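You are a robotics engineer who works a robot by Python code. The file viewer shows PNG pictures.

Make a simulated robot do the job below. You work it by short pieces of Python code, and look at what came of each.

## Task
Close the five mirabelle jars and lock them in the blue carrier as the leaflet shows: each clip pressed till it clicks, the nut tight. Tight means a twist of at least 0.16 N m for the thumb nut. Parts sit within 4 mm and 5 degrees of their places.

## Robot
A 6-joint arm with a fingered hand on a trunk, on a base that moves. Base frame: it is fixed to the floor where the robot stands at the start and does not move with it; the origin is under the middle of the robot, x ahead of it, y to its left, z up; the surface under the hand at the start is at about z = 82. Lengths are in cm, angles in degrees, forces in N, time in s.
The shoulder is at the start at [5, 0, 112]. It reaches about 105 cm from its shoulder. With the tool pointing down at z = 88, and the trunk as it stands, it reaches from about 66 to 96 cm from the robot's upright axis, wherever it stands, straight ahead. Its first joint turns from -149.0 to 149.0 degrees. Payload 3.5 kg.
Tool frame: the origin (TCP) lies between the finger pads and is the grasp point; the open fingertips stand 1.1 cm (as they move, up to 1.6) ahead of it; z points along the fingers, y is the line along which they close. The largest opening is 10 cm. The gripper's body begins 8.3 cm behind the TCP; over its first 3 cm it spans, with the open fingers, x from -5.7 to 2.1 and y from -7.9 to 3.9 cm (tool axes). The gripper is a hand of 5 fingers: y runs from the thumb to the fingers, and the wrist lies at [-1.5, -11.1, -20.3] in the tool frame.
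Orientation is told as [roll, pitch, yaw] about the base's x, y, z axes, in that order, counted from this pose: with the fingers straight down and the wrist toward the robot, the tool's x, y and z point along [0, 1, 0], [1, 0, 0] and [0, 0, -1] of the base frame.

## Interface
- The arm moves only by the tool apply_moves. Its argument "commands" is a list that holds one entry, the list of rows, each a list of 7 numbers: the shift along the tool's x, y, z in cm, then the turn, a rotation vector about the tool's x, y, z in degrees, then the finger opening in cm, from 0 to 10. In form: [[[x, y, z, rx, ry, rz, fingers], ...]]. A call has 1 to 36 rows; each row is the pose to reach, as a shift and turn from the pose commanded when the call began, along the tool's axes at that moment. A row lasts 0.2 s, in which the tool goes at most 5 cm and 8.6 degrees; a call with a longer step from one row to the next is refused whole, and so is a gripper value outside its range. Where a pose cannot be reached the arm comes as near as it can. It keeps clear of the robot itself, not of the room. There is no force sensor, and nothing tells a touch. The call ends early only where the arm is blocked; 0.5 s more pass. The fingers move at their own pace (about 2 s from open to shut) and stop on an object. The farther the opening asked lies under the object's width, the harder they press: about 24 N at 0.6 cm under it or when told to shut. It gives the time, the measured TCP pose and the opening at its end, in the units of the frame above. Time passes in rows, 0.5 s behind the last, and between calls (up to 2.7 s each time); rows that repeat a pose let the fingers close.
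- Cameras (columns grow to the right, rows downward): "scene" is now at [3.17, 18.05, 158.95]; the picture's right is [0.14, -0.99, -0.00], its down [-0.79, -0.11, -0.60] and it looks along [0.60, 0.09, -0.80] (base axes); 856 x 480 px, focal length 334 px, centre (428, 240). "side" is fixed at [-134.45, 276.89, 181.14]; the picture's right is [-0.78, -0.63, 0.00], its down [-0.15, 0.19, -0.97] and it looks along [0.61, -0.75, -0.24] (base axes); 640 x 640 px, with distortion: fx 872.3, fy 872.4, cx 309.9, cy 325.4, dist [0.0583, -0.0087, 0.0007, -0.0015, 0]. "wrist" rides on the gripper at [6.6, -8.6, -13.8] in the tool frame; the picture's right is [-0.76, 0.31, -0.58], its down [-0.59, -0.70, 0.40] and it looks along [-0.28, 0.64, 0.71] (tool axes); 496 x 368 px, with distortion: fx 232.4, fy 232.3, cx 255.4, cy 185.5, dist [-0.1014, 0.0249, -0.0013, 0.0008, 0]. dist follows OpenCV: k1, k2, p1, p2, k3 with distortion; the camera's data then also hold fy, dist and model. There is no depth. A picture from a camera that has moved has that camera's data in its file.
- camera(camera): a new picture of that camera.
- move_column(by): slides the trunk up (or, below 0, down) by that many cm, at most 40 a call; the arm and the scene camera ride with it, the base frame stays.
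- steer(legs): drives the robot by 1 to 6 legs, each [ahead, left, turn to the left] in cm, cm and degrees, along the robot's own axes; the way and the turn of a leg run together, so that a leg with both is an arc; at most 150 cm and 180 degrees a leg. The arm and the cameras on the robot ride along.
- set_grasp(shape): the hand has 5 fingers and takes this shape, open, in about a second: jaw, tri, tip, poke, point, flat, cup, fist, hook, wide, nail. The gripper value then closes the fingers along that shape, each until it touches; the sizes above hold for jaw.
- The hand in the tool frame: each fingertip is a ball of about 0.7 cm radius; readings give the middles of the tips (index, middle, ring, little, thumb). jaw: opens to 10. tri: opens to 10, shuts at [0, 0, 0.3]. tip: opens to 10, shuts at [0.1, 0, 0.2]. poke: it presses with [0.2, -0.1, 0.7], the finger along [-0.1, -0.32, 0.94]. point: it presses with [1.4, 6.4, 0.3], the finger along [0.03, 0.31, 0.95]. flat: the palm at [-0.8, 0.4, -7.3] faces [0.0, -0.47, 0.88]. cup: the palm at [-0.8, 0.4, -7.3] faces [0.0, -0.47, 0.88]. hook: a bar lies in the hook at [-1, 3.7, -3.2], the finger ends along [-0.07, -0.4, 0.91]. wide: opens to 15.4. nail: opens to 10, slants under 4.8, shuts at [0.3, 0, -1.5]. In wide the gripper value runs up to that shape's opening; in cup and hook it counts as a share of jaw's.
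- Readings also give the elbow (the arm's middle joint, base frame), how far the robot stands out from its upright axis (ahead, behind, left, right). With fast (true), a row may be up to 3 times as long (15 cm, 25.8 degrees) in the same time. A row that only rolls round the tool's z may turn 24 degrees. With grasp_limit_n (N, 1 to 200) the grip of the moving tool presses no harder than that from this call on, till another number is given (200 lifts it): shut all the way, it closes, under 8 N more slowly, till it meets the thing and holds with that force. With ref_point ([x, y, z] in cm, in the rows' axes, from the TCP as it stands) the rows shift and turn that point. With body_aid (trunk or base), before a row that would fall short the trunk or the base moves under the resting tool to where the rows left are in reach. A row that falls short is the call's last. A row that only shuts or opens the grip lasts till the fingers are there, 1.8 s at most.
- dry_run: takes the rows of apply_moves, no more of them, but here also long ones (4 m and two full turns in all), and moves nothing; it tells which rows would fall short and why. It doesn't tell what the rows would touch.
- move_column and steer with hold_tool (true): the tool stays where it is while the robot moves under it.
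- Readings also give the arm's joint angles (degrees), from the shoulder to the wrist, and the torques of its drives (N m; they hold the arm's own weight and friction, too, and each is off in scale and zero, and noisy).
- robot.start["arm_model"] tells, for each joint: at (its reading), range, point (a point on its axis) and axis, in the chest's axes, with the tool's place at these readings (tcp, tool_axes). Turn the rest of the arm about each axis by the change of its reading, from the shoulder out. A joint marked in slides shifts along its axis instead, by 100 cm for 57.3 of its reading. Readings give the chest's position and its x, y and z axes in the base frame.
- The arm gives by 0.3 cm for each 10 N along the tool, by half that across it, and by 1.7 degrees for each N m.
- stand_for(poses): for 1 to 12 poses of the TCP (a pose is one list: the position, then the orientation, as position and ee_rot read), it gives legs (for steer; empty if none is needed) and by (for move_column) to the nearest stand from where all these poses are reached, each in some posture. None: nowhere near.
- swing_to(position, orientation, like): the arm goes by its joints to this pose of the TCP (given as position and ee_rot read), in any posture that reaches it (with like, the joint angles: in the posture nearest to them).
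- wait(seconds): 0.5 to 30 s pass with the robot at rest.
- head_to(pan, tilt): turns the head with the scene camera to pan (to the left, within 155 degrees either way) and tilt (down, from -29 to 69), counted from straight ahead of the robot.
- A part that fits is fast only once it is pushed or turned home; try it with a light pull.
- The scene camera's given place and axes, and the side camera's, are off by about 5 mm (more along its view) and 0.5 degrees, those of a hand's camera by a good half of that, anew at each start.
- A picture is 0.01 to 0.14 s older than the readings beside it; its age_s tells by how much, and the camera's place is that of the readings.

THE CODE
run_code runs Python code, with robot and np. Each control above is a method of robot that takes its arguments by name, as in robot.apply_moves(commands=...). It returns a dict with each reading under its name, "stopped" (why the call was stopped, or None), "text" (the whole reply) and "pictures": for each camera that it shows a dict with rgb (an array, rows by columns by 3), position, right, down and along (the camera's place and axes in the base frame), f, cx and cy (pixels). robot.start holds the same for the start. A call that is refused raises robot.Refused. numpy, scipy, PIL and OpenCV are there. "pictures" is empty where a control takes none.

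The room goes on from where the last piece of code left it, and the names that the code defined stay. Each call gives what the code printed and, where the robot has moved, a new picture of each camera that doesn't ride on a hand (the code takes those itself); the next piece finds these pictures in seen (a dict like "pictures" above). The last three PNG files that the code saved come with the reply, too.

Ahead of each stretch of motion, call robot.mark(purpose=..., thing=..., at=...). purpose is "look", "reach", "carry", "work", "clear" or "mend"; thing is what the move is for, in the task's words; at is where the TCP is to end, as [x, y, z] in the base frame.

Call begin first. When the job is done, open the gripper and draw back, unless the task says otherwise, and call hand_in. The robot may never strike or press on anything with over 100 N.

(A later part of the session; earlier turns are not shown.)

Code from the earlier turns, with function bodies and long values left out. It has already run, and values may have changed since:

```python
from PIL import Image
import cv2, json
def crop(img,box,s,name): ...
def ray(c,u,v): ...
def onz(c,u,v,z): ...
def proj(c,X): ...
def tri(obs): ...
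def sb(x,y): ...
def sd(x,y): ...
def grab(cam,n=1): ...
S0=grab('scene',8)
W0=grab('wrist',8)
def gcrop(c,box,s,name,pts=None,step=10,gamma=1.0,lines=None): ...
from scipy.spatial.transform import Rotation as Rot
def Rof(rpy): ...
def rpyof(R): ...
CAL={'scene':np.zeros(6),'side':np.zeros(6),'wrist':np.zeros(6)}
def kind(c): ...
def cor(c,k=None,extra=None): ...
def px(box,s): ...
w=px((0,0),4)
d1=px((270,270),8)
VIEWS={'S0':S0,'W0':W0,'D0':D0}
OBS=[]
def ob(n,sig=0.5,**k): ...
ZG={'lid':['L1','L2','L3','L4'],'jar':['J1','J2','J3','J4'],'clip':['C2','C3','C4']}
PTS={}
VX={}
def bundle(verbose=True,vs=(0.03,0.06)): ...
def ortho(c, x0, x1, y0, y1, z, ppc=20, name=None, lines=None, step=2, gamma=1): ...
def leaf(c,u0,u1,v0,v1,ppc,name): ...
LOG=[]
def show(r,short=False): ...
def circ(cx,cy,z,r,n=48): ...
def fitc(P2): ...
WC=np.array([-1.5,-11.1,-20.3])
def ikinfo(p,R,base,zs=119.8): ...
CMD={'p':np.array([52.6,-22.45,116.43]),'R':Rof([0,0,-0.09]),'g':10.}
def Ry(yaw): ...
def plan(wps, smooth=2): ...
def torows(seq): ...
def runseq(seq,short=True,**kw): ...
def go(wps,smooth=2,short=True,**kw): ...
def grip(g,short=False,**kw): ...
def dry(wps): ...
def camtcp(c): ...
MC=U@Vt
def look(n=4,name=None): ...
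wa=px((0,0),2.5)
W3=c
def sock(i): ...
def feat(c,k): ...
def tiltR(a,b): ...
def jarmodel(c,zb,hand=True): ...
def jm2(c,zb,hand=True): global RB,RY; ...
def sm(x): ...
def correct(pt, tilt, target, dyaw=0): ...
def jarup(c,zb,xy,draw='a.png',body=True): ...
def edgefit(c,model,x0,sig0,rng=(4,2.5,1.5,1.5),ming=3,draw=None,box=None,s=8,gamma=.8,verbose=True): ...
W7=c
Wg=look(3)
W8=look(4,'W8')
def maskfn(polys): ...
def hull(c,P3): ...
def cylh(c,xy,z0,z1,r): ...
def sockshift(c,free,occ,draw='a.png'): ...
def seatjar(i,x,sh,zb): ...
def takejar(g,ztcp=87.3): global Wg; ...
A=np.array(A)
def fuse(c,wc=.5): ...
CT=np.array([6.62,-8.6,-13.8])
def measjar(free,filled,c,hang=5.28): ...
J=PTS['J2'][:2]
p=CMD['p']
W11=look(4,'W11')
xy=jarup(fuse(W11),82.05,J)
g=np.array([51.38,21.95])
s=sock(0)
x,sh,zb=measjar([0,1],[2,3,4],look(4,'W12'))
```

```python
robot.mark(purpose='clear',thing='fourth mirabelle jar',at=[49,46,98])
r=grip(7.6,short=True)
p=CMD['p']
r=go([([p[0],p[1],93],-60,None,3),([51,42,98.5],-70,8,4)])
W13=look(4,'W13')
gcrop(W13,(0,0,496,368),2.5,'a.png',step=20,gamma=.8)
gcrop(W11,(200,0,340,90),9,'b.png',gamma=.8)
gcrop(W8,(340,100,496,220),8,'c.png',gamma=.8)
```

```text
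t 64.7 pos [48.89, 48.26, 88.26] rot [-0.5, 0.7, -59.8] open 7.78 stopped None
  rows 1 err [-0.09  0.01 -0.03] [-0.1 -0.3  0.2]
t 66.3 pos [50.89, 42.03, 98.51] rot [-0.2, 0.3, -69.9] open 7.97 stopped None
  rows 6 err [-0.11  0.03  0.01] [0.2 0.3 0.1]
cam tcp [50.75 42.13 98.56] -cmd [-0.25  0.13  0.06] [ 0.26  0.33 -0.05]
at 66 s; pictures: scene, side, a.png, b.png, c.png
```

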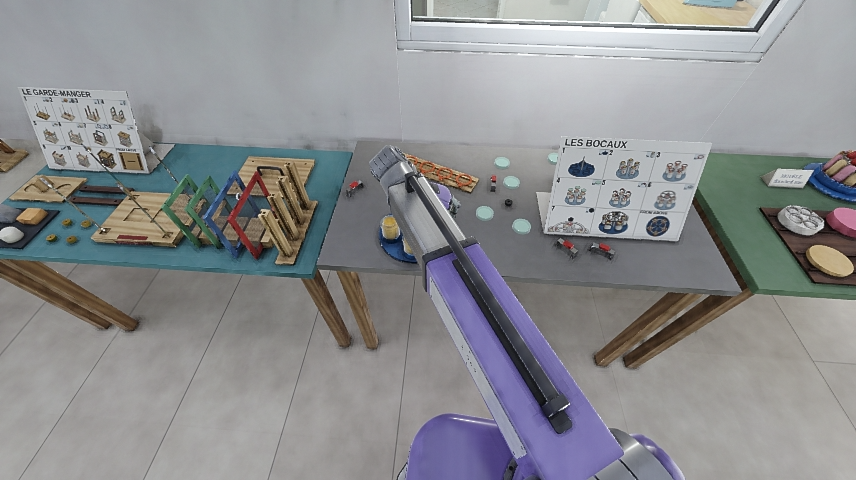

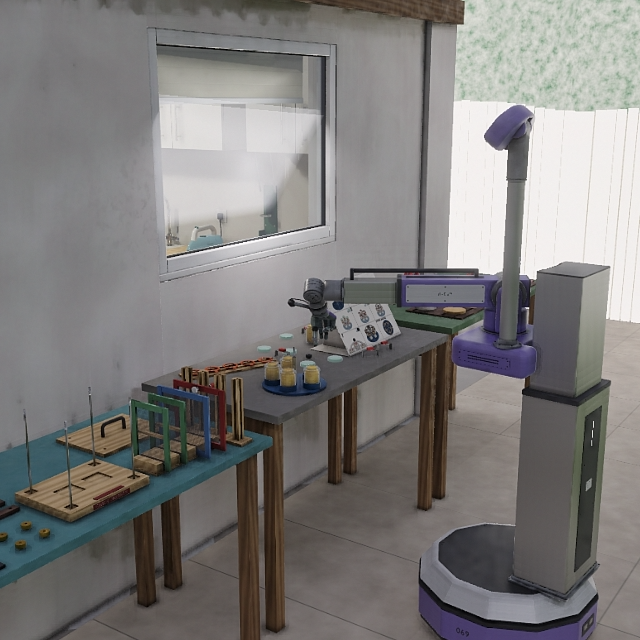

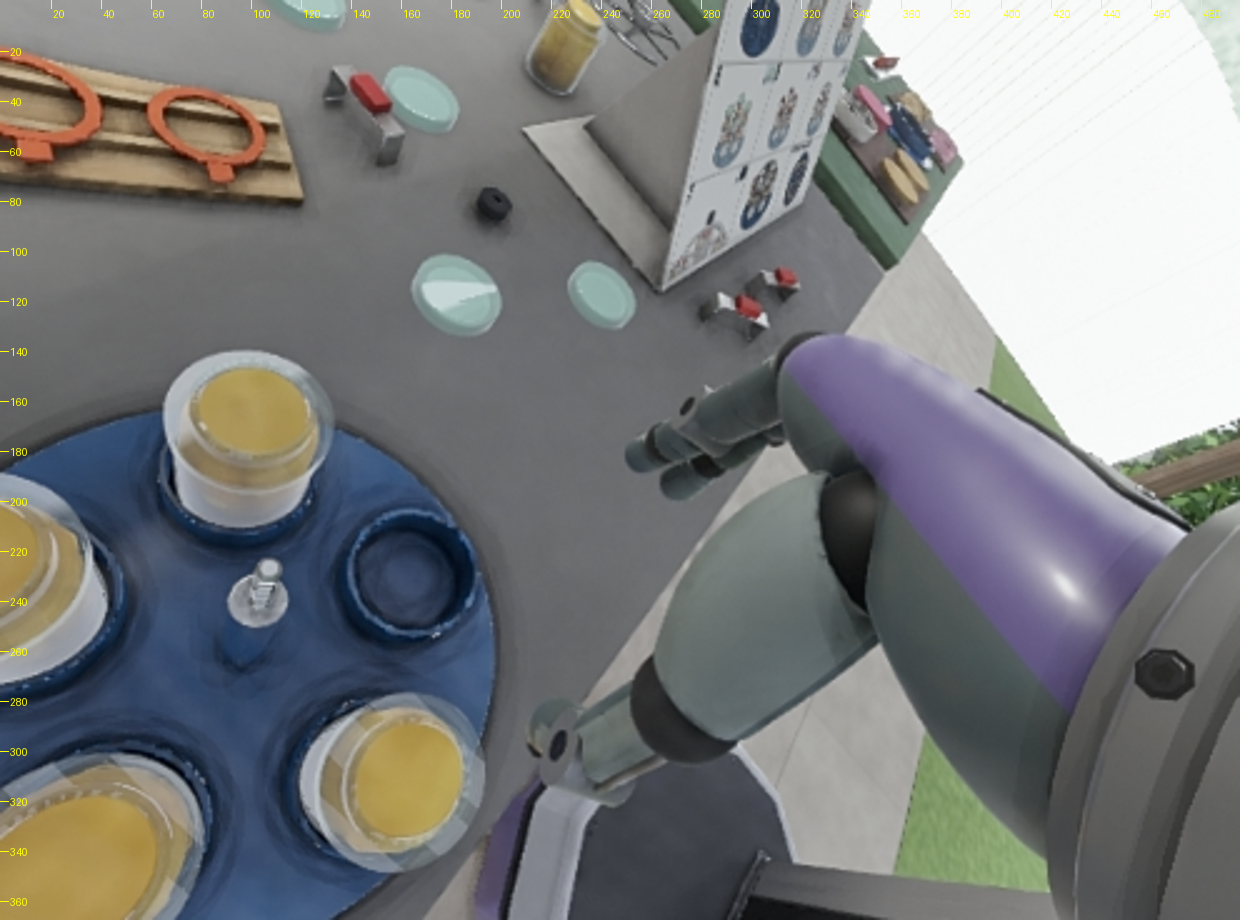

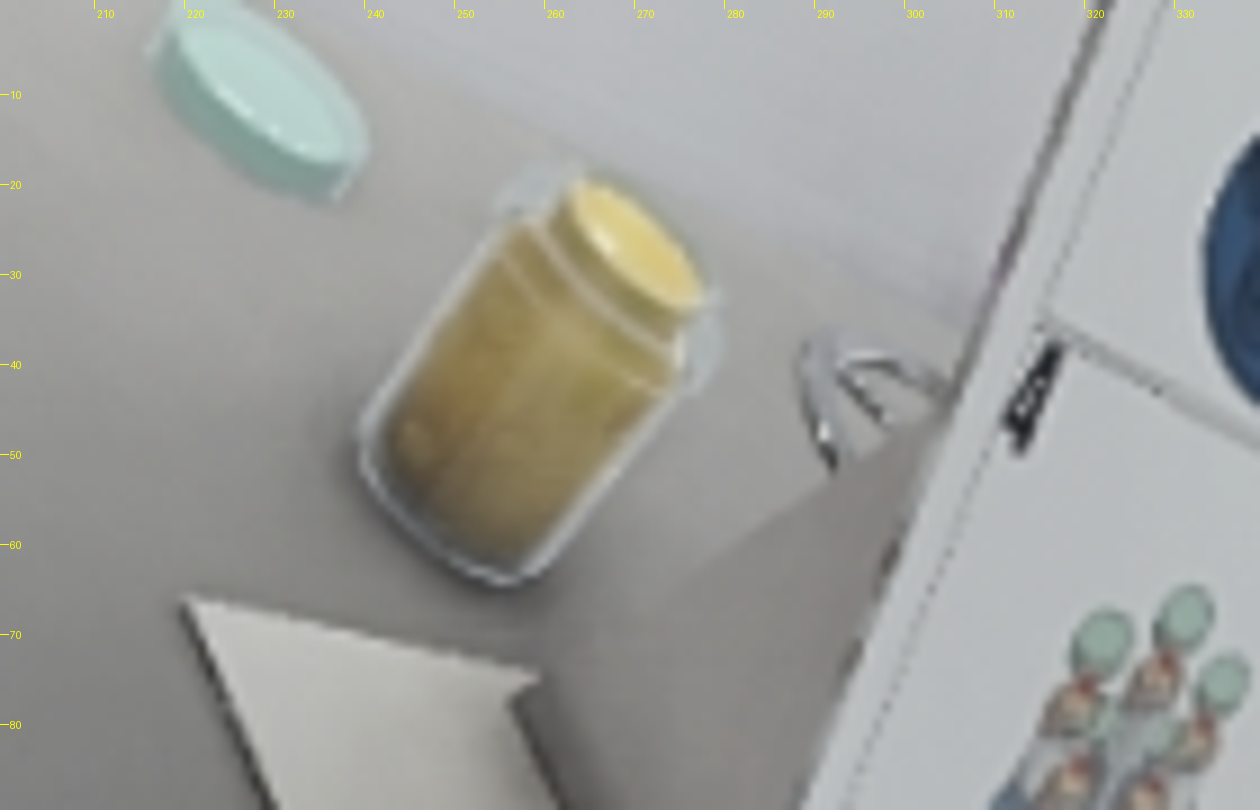

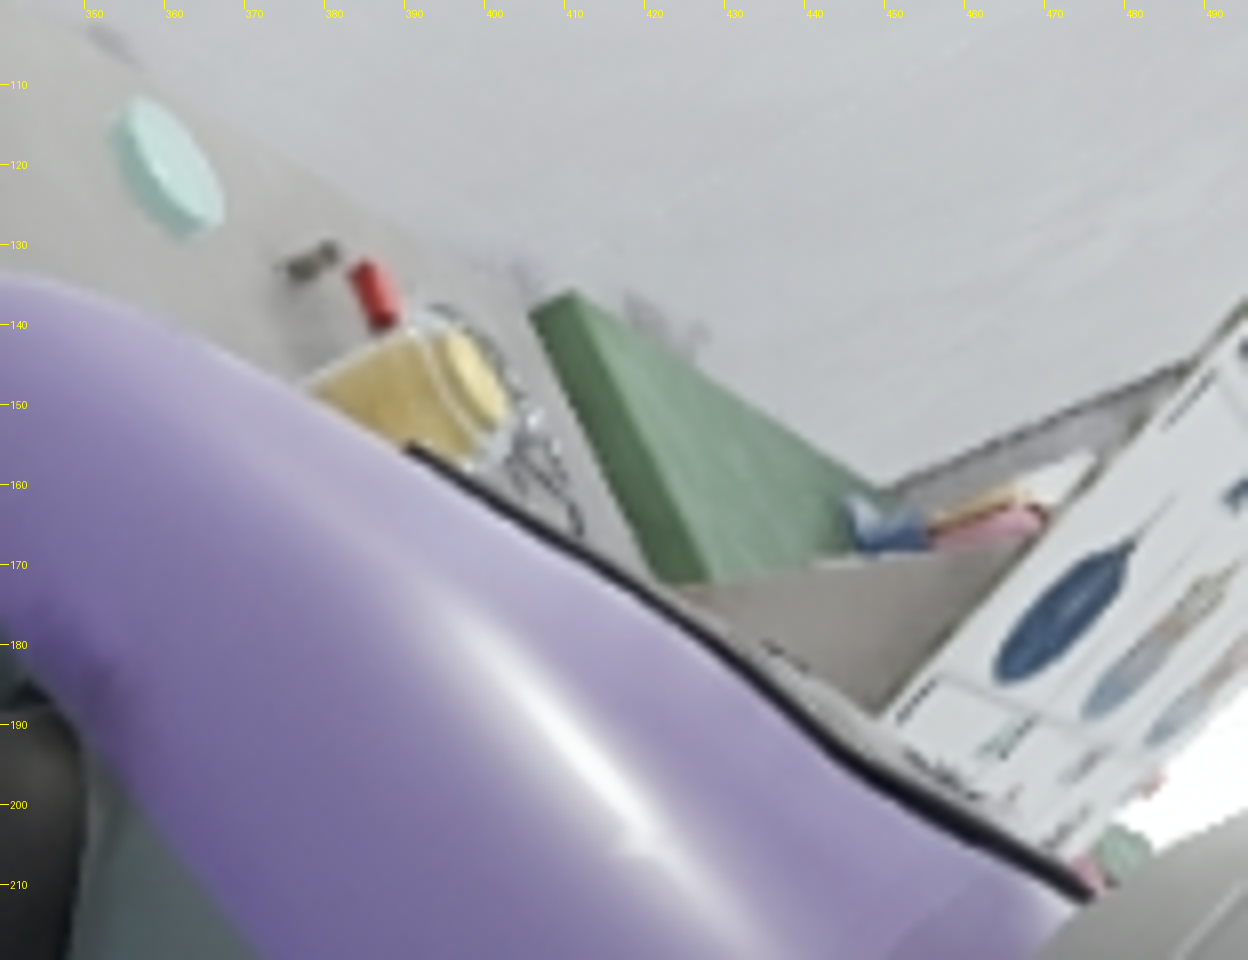

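```python
def fraw(c,wc=.4):
    o=fuse(c,wc); M=o['R']@MC; d={k:v for k,v in c.items()}; d.update(position=o['p']+o['R']@CT,right=M[:,0],down=M[:,1],along=M[:,2]); return d
RAW={}
for n in list(VIEWS):
    if 'rd' in VIEWS[n]: RAW[n]=VIEWS[n]; VIEWS[n]=fraw(RAW[n])
we=px((200,0),9); wf=px((340,100),8)
ob('J5',W11=we(637,245),W8=wf(475,376),D0=d1(339,441),sig=.7); ZG['jar'].append('J5')
ob('L5',W11=we(268,78),W8=wf(173,160),D0=d1(130,522),sig=.7); ZG['lid'].append('L5')
ob('C5',W8=wf(379,291),D0=d1(290,458),sig=1.); ZG['clip'].append('C5')
ob('prop',W11=we(508,703),W13=wa(585,125),D0=d1(428,597),sig=1)
ob('foot',W11=we(185,597),W13=wa(523,129),sig=.7)
ob('nut',W11=wa(447,208),W13=wa(496,199),sig=.6); ob('L1',W11=wa(303,287),W13=wa(458,291),sig=1); ob('L2',W11=wa(554,368),W13=wa(604,292),sig=1); ob('L4',W11=wa(425,86),W13=wa(423,94),sig=1); ob('L3',W8=wa(810,277),sig=1)
ob('rod',W13=wa(269,570),W8=wa(897,751)); ob('post',W13=wa(258,600),W8=wa(787,757)); ob('lbl',W11=wa(652,399),W13=wa(661,290),sig=1)
ob('rackc',W11=wa(153,112),W13=wa(303,197),sig=1); ob('C1',W9=wa(638,369),sig=1)
bundle(False,vs=(.07,.1))
for n in ('rod','post','nut','L1','L2','L3','L4','L5','C1','C2','C3','C4','C5','J5','prop','foot','lbl','ltl','ltr','lbr','rackc'): print(n,PTS[n],[(v,np.round(proj(cor(VIEWS[v],None if 0 else CAL[kind(VIEWS[v])],VX[v]),PTS[n])[0]-p,1).tolist()) for m,v,p,s in OBS if m==n and v in('W8','W11','W13')])
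print('wall',onz(cor(VIEWS['W9']),*wa(748,233),82.05),onz(cor(W0),*w(1030,515),82.05))
```

```text
scene [ 0.15 -0.04  0.36  0.45 -0.09 -0.12] +- [0.26 0.26 0.19 0.17 0.15 0.1 ]
side [ 0.16  0.03  0.01 -0.39  0.05  0.04] +- [0.37 0.37 0.58 0.12 0.12 0.17]
wrist [ 0.2  -0.06 -0.12 -0.21  0.1  -0.12] +- [0.1  0.09 0.15 0.11 0.11 0.09]
rod [56.923 48.952 96.347] [('W13', [0.0, -0.3]), ('W8', [-0.2, 0.0])]
post [56.939 48.941 92.554] [('W13', [0.1, 0.1]), ('W8', [0.0, 0.1])]
nut [74.357 19.236 83.464] [('W11', [-0.4, -0.0]), ('W13', [0.3, 0.4])]
L1 [68.478 27.183 82.942] [('W11', [-0.1, -0.3]), ('W13', [0.8, 0.7])]
L2 [64.517 14.966 82.944] [('W11', [0.1, -0.4]), ('W13', [0.3, 0.3])]
L3 [95.928 21.699 82.941] [('W8', [-0.2, 0.1])]
L4 [85.335 18.119 82.949] [('W11', [-0.0, -0.1]), ('W13', [-0.3, 0.3])]
L5 [101.824   0.891  82.942] [('W11', [-0.1, 0.1]), ('W8', [0.1, -0.1])]
C1 [73.235 73.72  85.372] []
C2 [83.419 24.906 85.375] []
C3 [56.946  1.72  85.372] []
C4 [57.521 -8.989 85.387] []
C5 [97.072 -7.443 85.38 ] [('W8', [-0.5, -0.3])]
J5 [88.229 -0.215 89.407] [('W11', [-0.2, -0.2]), ('W8', [0.6, 0.1])]
prop [81.506  0.691 82.277] [('W11', [0.4, -0.3]), ('W13', [-0.5, 0.5])]
foot [81.744  9.332 82.324] [('W11', [-0.1, 0.0]), ('W13', [-0.2, -0.1])]
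lbl [62.726  7.903 82.453] [('W11', [0.5, -0.2]), ('W13', [-0.3, 0.9])]
ltl [ 77.998   8.893 108.164] []
ltr [ 80.052 -32.703 108.71 ] []
lbr [ 65.542 -33.841  82.859] []
rackc [78.907 32.127 81.868] [('W11', [2.6, -0.0]), ('W13', [-2.0, -1.1])]
wall [102.291  80.815  82.05 ] [111.134 -42.191  82.05 ]
at 66 s; pictures: none, as the robot has not moved
```

```python
OBS[:]=[o for o in OBS if o[0]!='rackc']
bundle(False,vs=(.07,.1))
u_,v_=np.meshgrid(np.linspace(0,1,22),np.linspace(0,1,16)); u_=u_.reshape(-1,1); v_=v_.reshape(-1,1)
LEAF=(1-v_)*((1-u_)*PTS['lbl']+u_*PTS['lbr'])+v_*((1-u_)*PTS['ltl']+u_*PTS['ltr'])
pa=np.array([81.6,.7,82.3]); pb=np.array([83.2,-24.5,82.3]); pc=np.array([75.5,0.3,102.]); pd=np.array([77,-24.9,102.])
PROP=(1-v_)*((1-u_)*pa+u_*pb)+v_*((1-u_)*pc+u_*pd)
LEAFP=np.vstack([LEAF,PROP[::3]])
def segd(Pn,a,b):
    d=b-a; t=np.clip((Pn-a)@d/(d@d+1e-9),0,1); return np.linalg.norm(Pn-a-t[:,None]*d,axis=1)
def caps(p,R,sh,g=8):
    T=lambda v:np.array(p)+R@np.array(v,float); wv=T(WC); f=(wv-sh); L=np.linalg.norm(f); f/=L
    return {'palm':(T([-1.7,1,-9]),T([-1.5,-5.5,-13]),4.3),'fl':(T([-1.5,-5.5,-13]),wv,4.3),'wrist':(wv,wv-f*1,5.3),'fore':(wv-f*6,sh+f*40,5.0),'upper':(sh+f*44,sh,6.8),
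      'cam':(T([6.6,-8.6,-13.8]),T([7.3,-10.2,-15.6]),2.3),'fing':(T([0,g/2+.7,.3]),T([0,4.8,-6.5]),1.9),'thumb':(T([0,-g/2-.7,.3]),T([0.3,-4.3,-7]),1.6),'curl':(T([-3.5,-1.5,-4.5]),T([-3.8,2,-5]),1.6)}
WN=np.array([123.,8.84,0]); WN/=np.linalg.norm(WN); W0_=np.array([102.3,80.8,0])@WN+0.5
def clear(p,R,sh,g=8,obst=None,full=False):
    out={}
    for k,(a,b,r_) in caps(p,R,sh,g).items():
        out[k]=segd(LEAFP if obst is None else obst,a,b).min()-r_; out['wall_'+k]=W0_-max(a@WN,b@WN)-r_
    k=min(out,key=out.get); return (round(out[k],1),k) if not full else out
def Rt(yaw,lean=0,side=0): return Ry(yaw)@Rot.from_euler('xy',[lean,side],degrees=True).as_matrix()
def reach(p,R,sh):
    wv=np.array(p)+R@WC-sh; L=np.linalg.norm(wv); a=R@np.array([0,0.6023,0.7983]); return L,np.degrees(np.arccos(wv@a/L))
print(Rt(0,15)@WC, Rt(0,-15)@WC)
for sx,sy in [(8,17),(12,20),(15,25),(15,35),(20,35),(20,45),(10,30),(25,50),(25,30)]:
    sh=np.array([sx,sy,119.8]); best=[]
    for lean in (0,-10,-20):
        b=None
        for yaw in range(-150,-20,5):
            R=Rt(yaw,lean); p=[88.2,-.2,87.3]; L,q5=reach(p,R,sh)
            if L>80.5 or q5>110: continue
            c_=clear(p,R,sh)
            if b is None or c_[0]>b[0][0]: b=(c_,yaw,lean,round(L,1),round(q5))
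        best.append(b)
    print((sx,sy),best)
```

```text
scene [ 0.17 -0.06  0.34  0.44 -0.09 -0.12] +- [0.26 0.26 0.19 0.17 0.15 0.1 ]
side [ 0.17  0.04  0.12 -0.38  0.05  0.05] +- [0.38 0.37 0.58 0.12 0.12 0.17]
wrist [ 0.19 -0.06 -0.12 -0.23  0.15 -0.1 ] +- [0.1  0.09 0.15 0.11 0.11 0.09]
[-5.468 -1.5   22.481] [-15.976  -1.5    16.735]
(8, 17) [((np.float64(-2.2), 'fore'), -90, 0, np.float64(79.9), 80), ((np.float64(0.8), 'fore'), -90, -10, np.float64(80.1), 81), ((np.float64(3.2), 'fore'), -85, -20, np.float64(79.1), 79)]
(12, 20) [((np.float64(-1.4), 'fore'), -110, 0, np.float64(80.1), 91), ((np.float64(1.3), 'fore'), -100, -10, np.float64(78.8), 87), ((np.float64(3.9), 'fore'), -100, -20, np.float64(79.7), 90)]
(15, 25) [((np.float64(-0.6), 'fore'), -115, 0, np.float64(78.8), 91), ((np.float64(2.0), 'fore'), -105, -10, np.float64(77.6), 88), ((np.float64(4.4), 'curl'), -110, -20, np.float64(80.1), 95)]
(15, 35) [((np.float64(0.7), 'fore'), -110, 0, np.float64(80.3), 84), ((np.float64(3.5), 'fore'), -105, -10, np.float64(79.6), 83), ((np.float64(4.3), 'curl'), -105, -20, np.float64(80.2), 85)]
(20, 35) [((np.float64(1.1), 'fore'), -125, 0, np.float64(78.5), 92), ((np.float64(3.7), 'fore'), -115, -10, np.float64(77.4), 89), ((np.float64(4.4), 'curl'), -110, -20, np.float64(77.0), 88)]
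(20, 45) [((np.float64(2.4), 'fore'), -115, 0, np.float64(80.4), 83), ((np.float64(4.1), 'curl'), -105, -10, np.float64(78.3), 76), ((np.float64(4.4), 'curl'), -110, -20, np.float64(79.9), 82)]
(10, 30) [((np.float64(-0.9), 'fore'), -90, 0, np.float64(80.0), 75), ((np.float64(2.2), 'fore'), -90, -10, np.float64(79.6), 74), ((np.float64(4.1), 'curl'), -90, -20, np.float64(79.6), 75)]
(25, 50) [((np.float64(3.4), 'fore'), -115, 0, np.float64(78.3), 79), ((np.float64(4.1), 'curl'), -105, -10, np.float64(76.0), 73), ((np.float64(4.4), 'curl'), -110, -20, np.float64(77.4), 78)]
(25, 30) [((np.float64(0.6), 'fore'), -120, 0, np.float64(71.4), 90), ((np.float64(3.1), 'fore'), -110, -10, np.float64(70.2), 87), ((np.float64(4.4), 'curl'), -110, -20, np.float64(71.2), 90)]
at 66 s; pictures: none, as the robot has not moved
```

```python
gcrop(W13,(0,10,130,90),10,'a.png',gamma=.8)
gcrop(W8,(80,0,320,165),5.5,'b.png',gamma=.8)
def ringmodel(x,cpos,RO=None):
    pass
cams=[cor(VIEWS[n]) for n in ('W13','W8','W5','W11')]+[cor(S0)]
ims=[ortho(c_,76,98,28,70,83.5,24,None,step=5) for c_ in (cams[0],cams[1])]
im=Image.new('RGB',(ims[0].width,ims[0].height*2)); im.paste(ims[0],(0,0)); im.paste(ims[1],(0,ims[0].height)); im.save('c.png')
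```

```text
at 66 s; pictures: a.png, b.png, c.png
```

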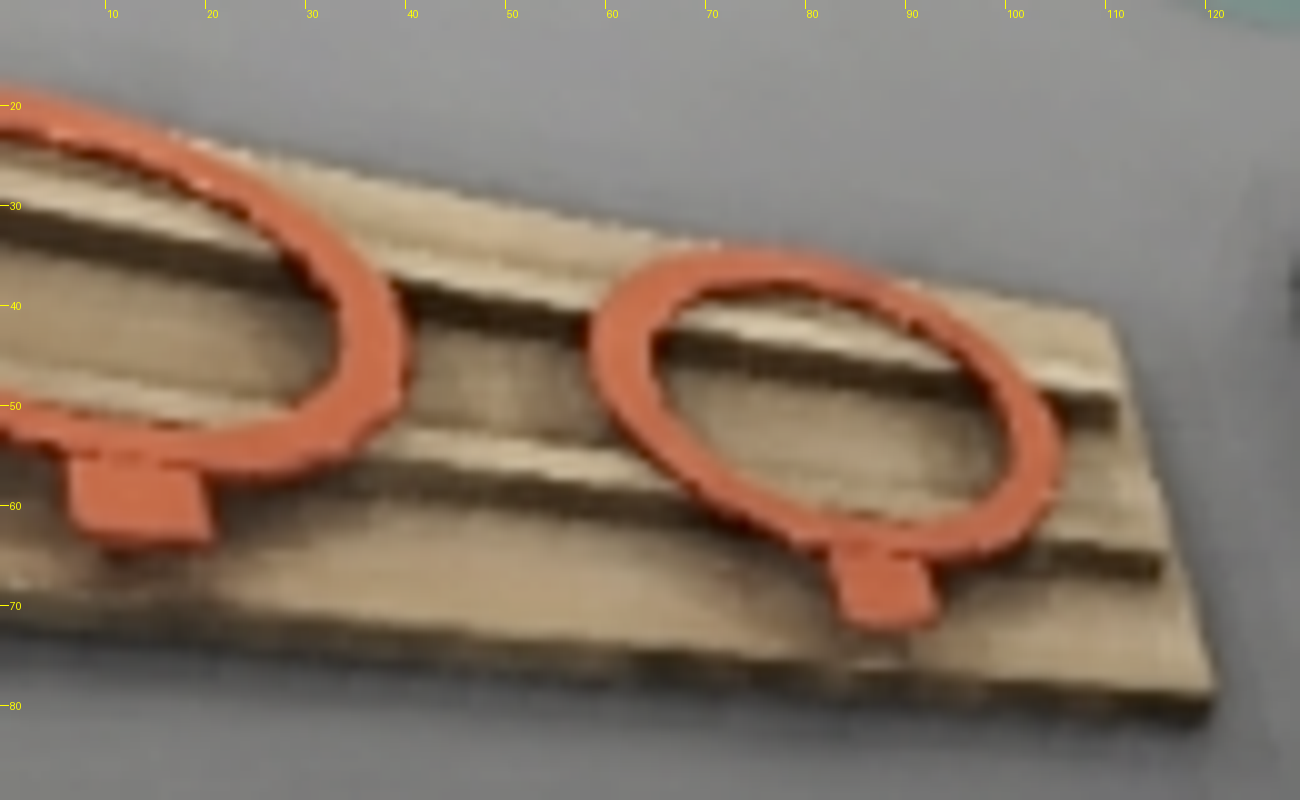

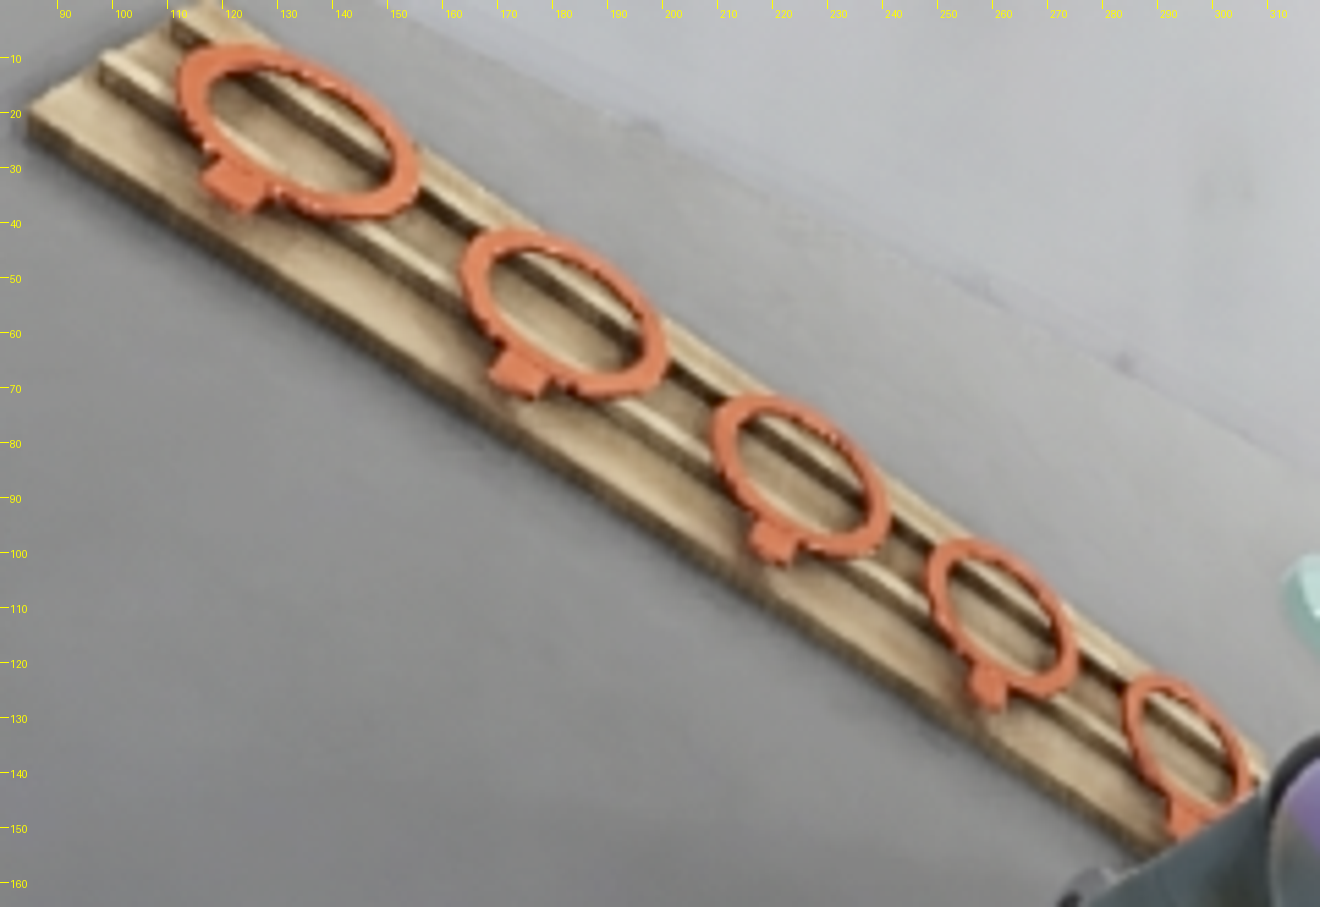

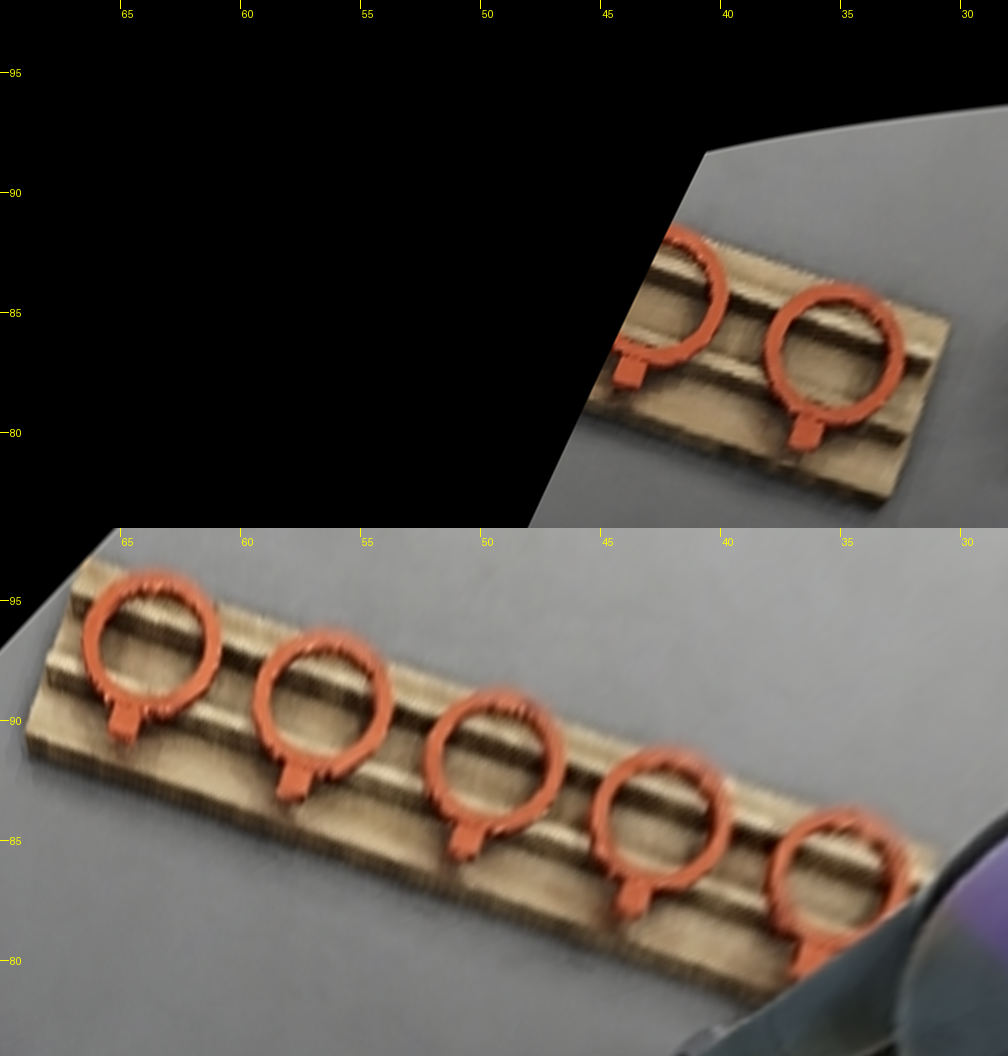

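```python
import re
def chest(r):
    A=np.array(r['chest axes']); return np.array(r['chest position']),np.degrees(np.arctan2(A[0][1],A[0][0]))
def Rz(a): return Rot.from_euler('z',a,degrees=True).as_matrix()
def syncmd(apply=True):
    tips=np.array(LOG[-1]['fingertips']); X=[];Y=[]
    for d in ([0,0,0],[4.03,0,-2.02],[-4.06,0,-1.04],[0,4.01,-2.07],[0,-4.04,-1.01],[0.02,.03,-4.05],[2.07,2.05,-3.03]):
        t=robot.dry_run(commands=[[d+[0,0,0,float(CMD['g'])]]])['text']
        if 'every row is in reach' not in t: continue
        Y.append(json.loads(re.search(r'\(base frame\): (\[\[.*?\]\])',t).group(1))); X.append(tips+d)
    X=np.vstack(X);Y=np.vstack(Y); Rr=Rot.align_vectors(Y-Y.mean(0),X-X.mean(0))[0].as_matrix(); p=Y.mean(0)-CMD['R']@X.mean(0)
    print('sync: dp',(p-CMD['p']).round(2),'dR',np.degrees(Rot.from_matrix(Rr@CMD['R'].T).as_rotvec()).round(2),len(X)//5)
    if apply: CMD['p']=np.r_[p[:2],CMD['p'][2]]
    return p
def legfor(b):
    c0,h0=chest(LOG[-1]); th=b[2]-h0; d=Rz(-h0-th/2)@np.array([b[0]-c0[0],b[1]-c0[1],0])/np.sinc(np.radians(th)/2/np.pi); return [float(d[0]),float(d[1]),float(th)]
def ride(b,n=6):
    c0,h0=chest(LOG[-1]); leg=legfor(b); out=[]
    for t in np.linspace(0,1,n):
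        th=leg[2]*t; c1=c0+Rz(h0+th/2)@np.array([leg[0],leg[1],0])*t*np.sinc(np.radians(th)/2/np.pi)
        out.append((c1+Rz(th)@(CMD['p']-c0),Rz(th)@CMD['R'],c1+Rz(h0+th)@[5,0,0]))
    return out
def drive(b):
    c0,h0=chest(LOG[-1]); leg=legfor(b); r=robot.steer(legs=[leg]); show(r); c1,h1=chest(r)
    d=c1-c0; d[2]=0; CMD['p']=c0+d+Rz(h1-h0)@(CMD['p']-c0); CMD['R']=Rz(h1-h0)@CMD['R']; print(' leg',np.round(leg,1),'cmd',CMD['p'].round(2),rpyof(CMD['R']).round(1))
    if r['stopped']: print(r['text']); raise RuntimeError
    syncmd(); return r
def shoulder(): c0,h0=chest(LOG[-1]); return c0+Rz(h0)@[5,0,0]
syncmd(False)
for p,R,sh in ride([17,48,-35]): print(p.round(1),rpyof(R).round(0),clear(p,R,sh))
robot.mark(purpose='reach',thing='fifth mirabelle jar',at=[88.2,-0.2,87.3])
r=drive([17,48,-35])
```

```text
sync: dp [-0.02 -0.    0.02] dR [-0.27  0.23  0.39] 7
[51.  42.  98.5] [  0.   0. -70.] (np.float64(32.0), 'fing')
[57.9 41.6 98.5] [  0.   0. -77.] (np.float64(29.0), 'fing')
[64.8 40.4 98.5] [  0.   0. -84.] (np.float64(26.0), 'fing')
[71.4 38.3 98.5] [  0.   0. -91.] (np.float64(23.2), 'fing')
[77.8 35.5 98.5] [  0.   0. -98.] (np.float64(16.6), 'wall_cam')
[83.7 31.9 98.5] [   0.    0. -105.] (np.float64(10.0), 'wall_cam')
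t 69.0 pos [83.49, 32.58, 98.49] rot [-0.1, 0.2, -104.2] open 7.97 stopped None
 tips [[0.91, 4.65, 0.27], [-0.85, 4.7, 0.44], [-2.29, -1.76, -3.97], [-3.26, -1.66, -4.8], [0.05, -4.8, 0.21]]
 q [-33.0, 89.3, 0.0, 9.1, -35.9, -97.2, 100.8] tau [-0.76, 14.94, -0.93, 0.83, -0.46, -0.37, 0.28]
 base [16.59, 47.61, -34.0] chest [16.99, 47.68, 119.77] -34.3
 leg [ 19.5  39.2 -34.9] cmd [83.92 32.36 98.5 ] [   0.     0.  -104.2]
sync: dp [-0.31  0.19  0.04] dR [0.25 0.03 0.37] 7
at 69 s; pictures: scene, side
```

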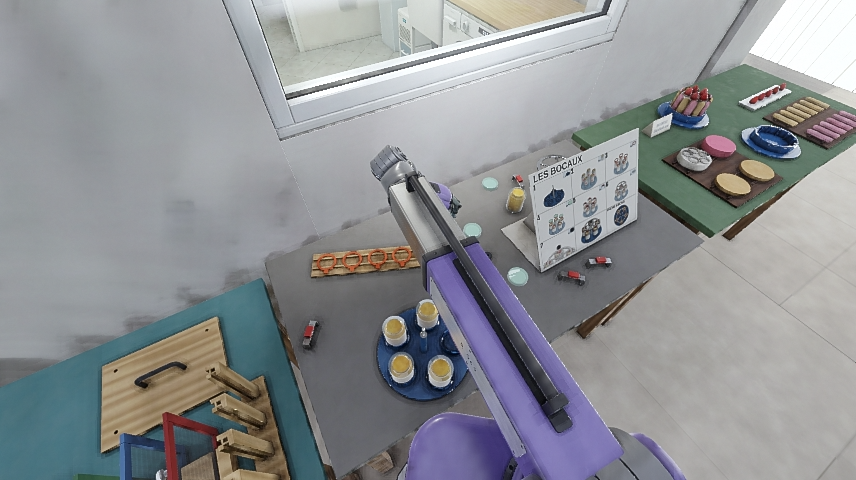

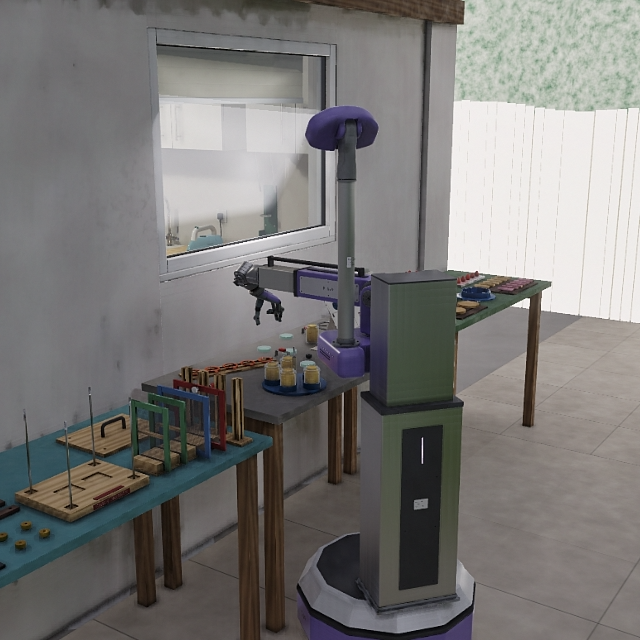

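```python
S3=grab('scene',8); VIEWS['S3']=S3; W14=look(4); VIEWS['W14']=fraw(W14)
names=['J5','L5','C5','ltl','ltr','foot','lbl','lbr','L2','L4','C3','C4','C1','rod','post']
gcrop(S3,(460,120,660,300),6,'a.png',pts=proj(cor(S3),[PTS[n] for n in names]),step=20)
gcrop(W14,(0,0,496,368),2.5,'b.png',step=20,gamma=.8,pts=proj(cor(VIEWS['W14']),[PTS[n] for n in names+['nut','L3','C2','L1']]))
sh=shoulder(); print(sh)
for yaw,lean in ((-105,0),(-112,0),(-118,0),(-105,-6),(-110,-6)):
    for p in ([88.2,-.2,87.3],[88.2,-.2,92.3],[88.3,8,94]):
        R=Rt(yaw,lean); print(yaw,lean,p,np.round(reach(p,R,sh),1),clear(p,R,sh))
cS=cor(S3); wv=CMD['p']+CMD['R']@WC; f=(wv-sh)/np.linalg.norm(wv-sh); e=np.cross([0,0,1],f); up=np.cross(f,e)
L=[]
for s_,hw in ((0,4),(8,3.5),(20,3.5),(26,4.5),(40,4.5)):
    L.append(proj(cS,[wv-f*s_+a*e*hw+b*up*hw for a in(-1,1) for b in (-1,1)]))
gcrop(S3,(350,130,560,330),5,'c.png',pts=np.vstack(L),step=20)
```

```text
cam tcp [83.52 32.49 98.58] -cmd [-0.08 -0.06  0.08] [0.3  0.14 0.05]
[ 21.121  44.862 119.77 ]
-105 0 [88.2, -0.2, 87.3] [77.4 76. ] (np.float64(2.1), 'fore')
-105 0 [88.2, -0.2, 92.3] [76.8 78.9] (np.float64(3.8), 'fore')
-105 0 [88.3, 8, 94] [73.5 83.2] (np.float64(5.5), 'palm')
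-112 0 [88.2, -0.2, 87.3] [78.7 80.5] (np.float64(2.4), 'fore')
-112 0 [88.2, -0.2, 92.3] [78.1 83.3] (np.float64(4.1), 'fore')
-112 0 [88.3, 8, 94] [74.8 87.6] (np.float64(5.5), 'palm')
-118 0 [88.2, -0.2, 87.3] [79.9 84.2] (np.float64(2.6), 'fore')
-118 0 [88.2, -0.2, 92.3] [79.3 87.1] (np.float64(4.3), 'fore')
-118 0 [88.3, 8, 94] [76.  91.3] (np.float64(5.5), 'palm')
-105 -6 [88.2, -0.2, 87.3] [77.3 76. ] (np.float64(3.8), 'fore')
-105 -6 [88.2, -0.2, 92.3] [76.5 78.7] (np.float64(4.7), 'fore')
-105 -6 [88.3, 8, 94] [73.4 83.4] (np.float64(5.8), 'palm')
-110 -6 [88.2, -0.2, 87.3] [78.4 79.6] (np.float64(3.9), 'curl')
-110 -6 [88.2, -0.2, 92.3] [77.7 82.3] (np.float64(5.0), 'fore')
-110 -6 [88.3, 8, 94] [74.6 87. ] (np.float64(5.8), 'palm')
at 69 s; pictures: a.png, b.png, c.png
```

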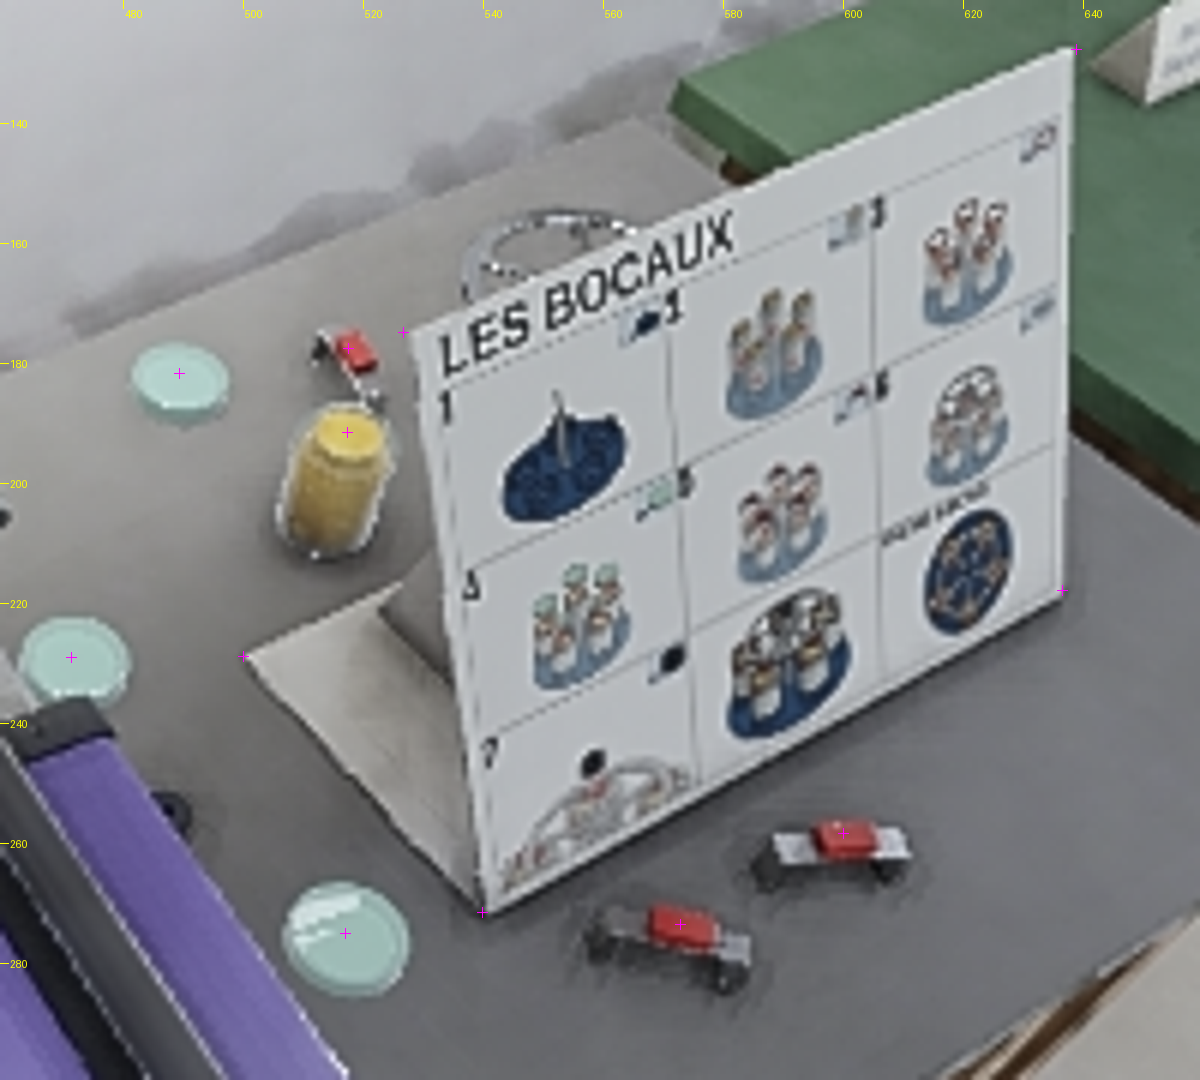

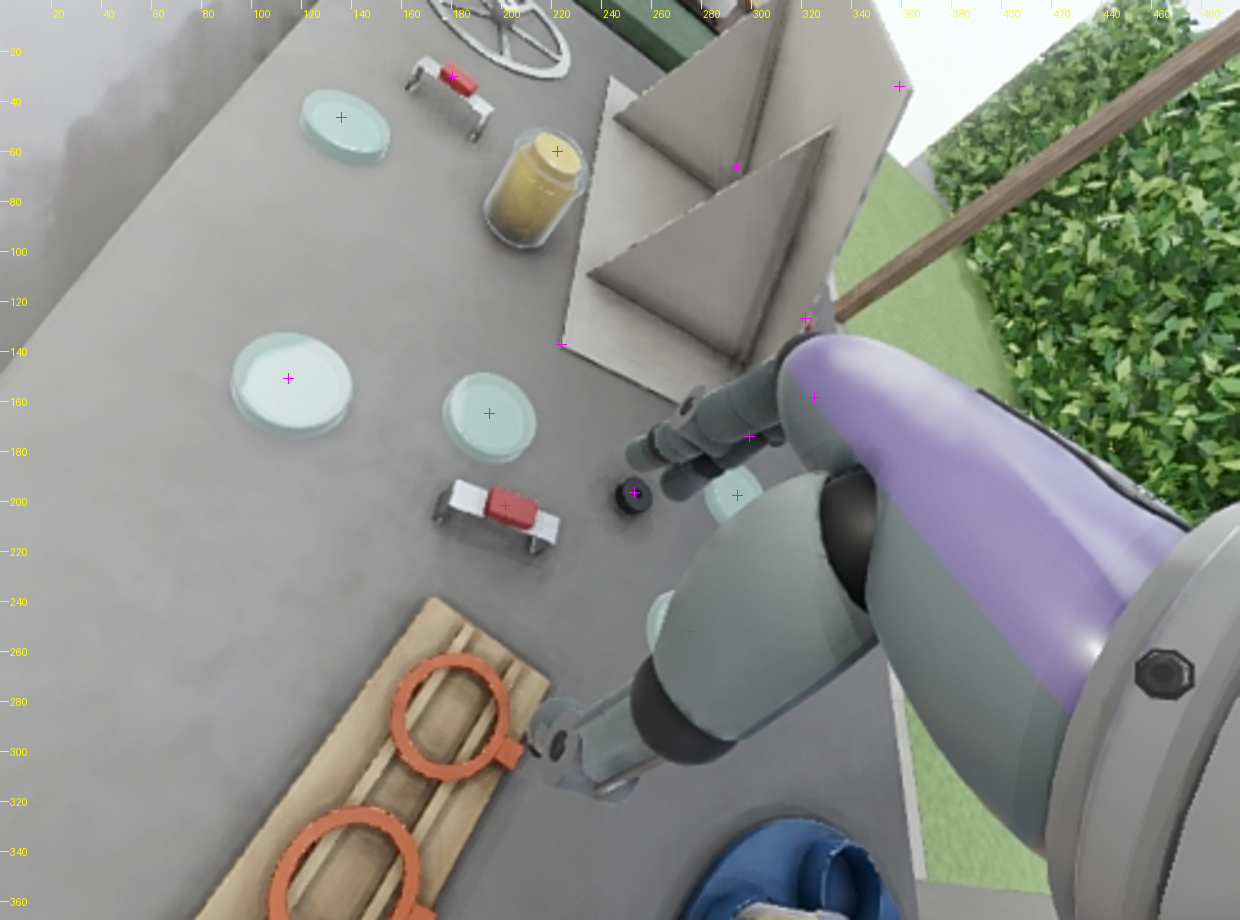

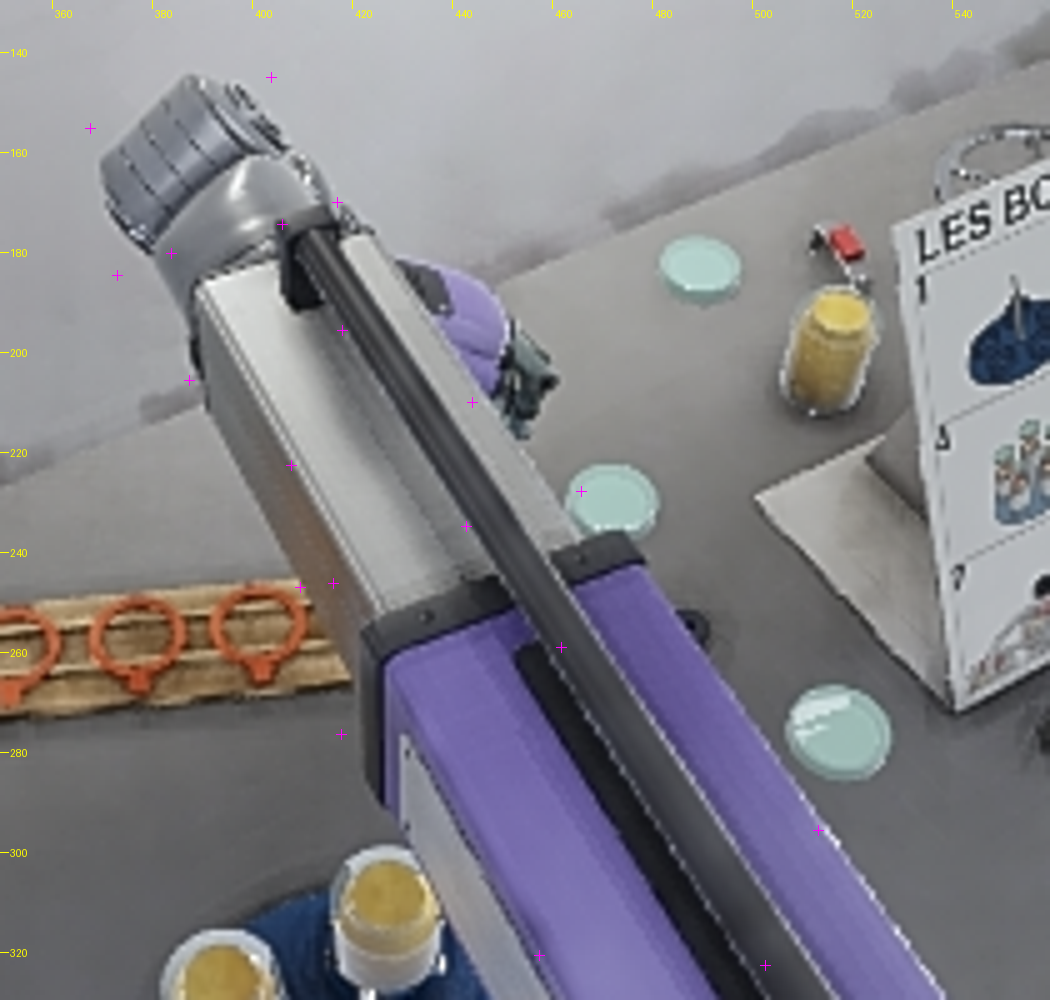

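```python
s4=px((460,120),6)
print('C4',proj(cor(S3),PTS['C4']),s4(845,835))
ob('J5',S3=s4(352,432),W14=wa(557,152)); ob('L5',S3=s4(181,374),W14=wa(346,121),sig=.8); ob('C5',S3=s4(356,349),W14=wa(460,75),sig=.8)
ob('ltl',S3=s4(410,333),sig=.7); ob('ltr',S3=s4(1074,45)); ob('foot',S3=s4(245,656),W14=wa(562,346)); ob('lbl',S3=s4(487,915),sig=1); ob('L2',S3=s4(348,935)); ob('C3',S3=s4(684,922)); ob('C4',S3=s4(845,834))
ob('nut7',S3=s4(593,764)); ob('above',S3=s4(968,570)); ob('L3',W14=wa(291,381),sig=1); ob('L4',W14=wa(491,415),S3=s4(76,657),sig=1); ob('C2',W14=wa(512,505),sig=.7); ob('nut',W14=wa(637,493),sig=.7)
bundle(False,vs=(.07,.1))
for n in ('J5','L5','C5','ltl','C4','C3','L3','L4','C2','nut'): print(n,PTS[n])
J=PTS['J5'][:2]
wps=[([88.2,12,95.5],-108,None,4.5),([J[0],J[1]+1,93.5],-110,None,3),([*J,92.3],-110,None,2)]
sh=shoulder(); print(min(clear(p,R,sh) for p,R,g in plan(wps)))
r=go(wps)
W15=look(4); VIEWS['W15']=fraw(W15); xy=jarup(fuse(W15),82.05,J); print(xy,J)
gcrop(W15,(0,0,496,368),2.5,'c.png',step=20,gamma=.8)
```

```text
C4 [[600.117 258.432]] (600.3333333333334, 258.66666666666663)
scene [ 0.12 -0.11  0.34  0.41 -0.1  -0.11] +- [0.24 0.25 0.18 0.15 0.14 0.09]
side [ 0.15  0.05  0.23 -0.38  0.06  0.07] +- [0.37 0.37 0.58 0.12 0.12 0.17]
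wrist [ 0.2  -0.06 -0.18 -0.25  0.11 -0.09] +- [0.1  0.09 0.14 0.1  0.1  0.08]
J5 [88.243 -0.283 89.402]
L5 [101.533   1.066  83.017]
C5 [96.904 -7.889 85.471]
ltl [ 77.821   8.926 108.267]
C4 [57.486 -8.952 85.461]
C3 [56.923  1.725 85.456]
L3 [95.818 21.744 83.005]
L4 [85.223 18.164 83.014]
C2 [83.297 24.829 85.472]
nut [74.317 19.243 83.487]
(np.float64(4.0), 'fore')
t 71.7 pos [88.36, -0.17, 92.18] rot [-0.4, 0.1, -109.6] open 7.97 stopped None
  rows 12 err [ 0.12  0.11 -0.12] [0.2 0.3 0.4]
cam tcp [88.37 -0.08 92.16] -cmd [ 0.13  0.2  -0.14] [0.51 0.36 0.31]
fit [87.88  -0.341 -0.023] +- [0.02 0.01 0.03] n [30, 36, 30] mad 0.25
[87.88  -0.341] [88.243 -0.283]
at 72 s; pictures: scene, side, a.png, c.png
```

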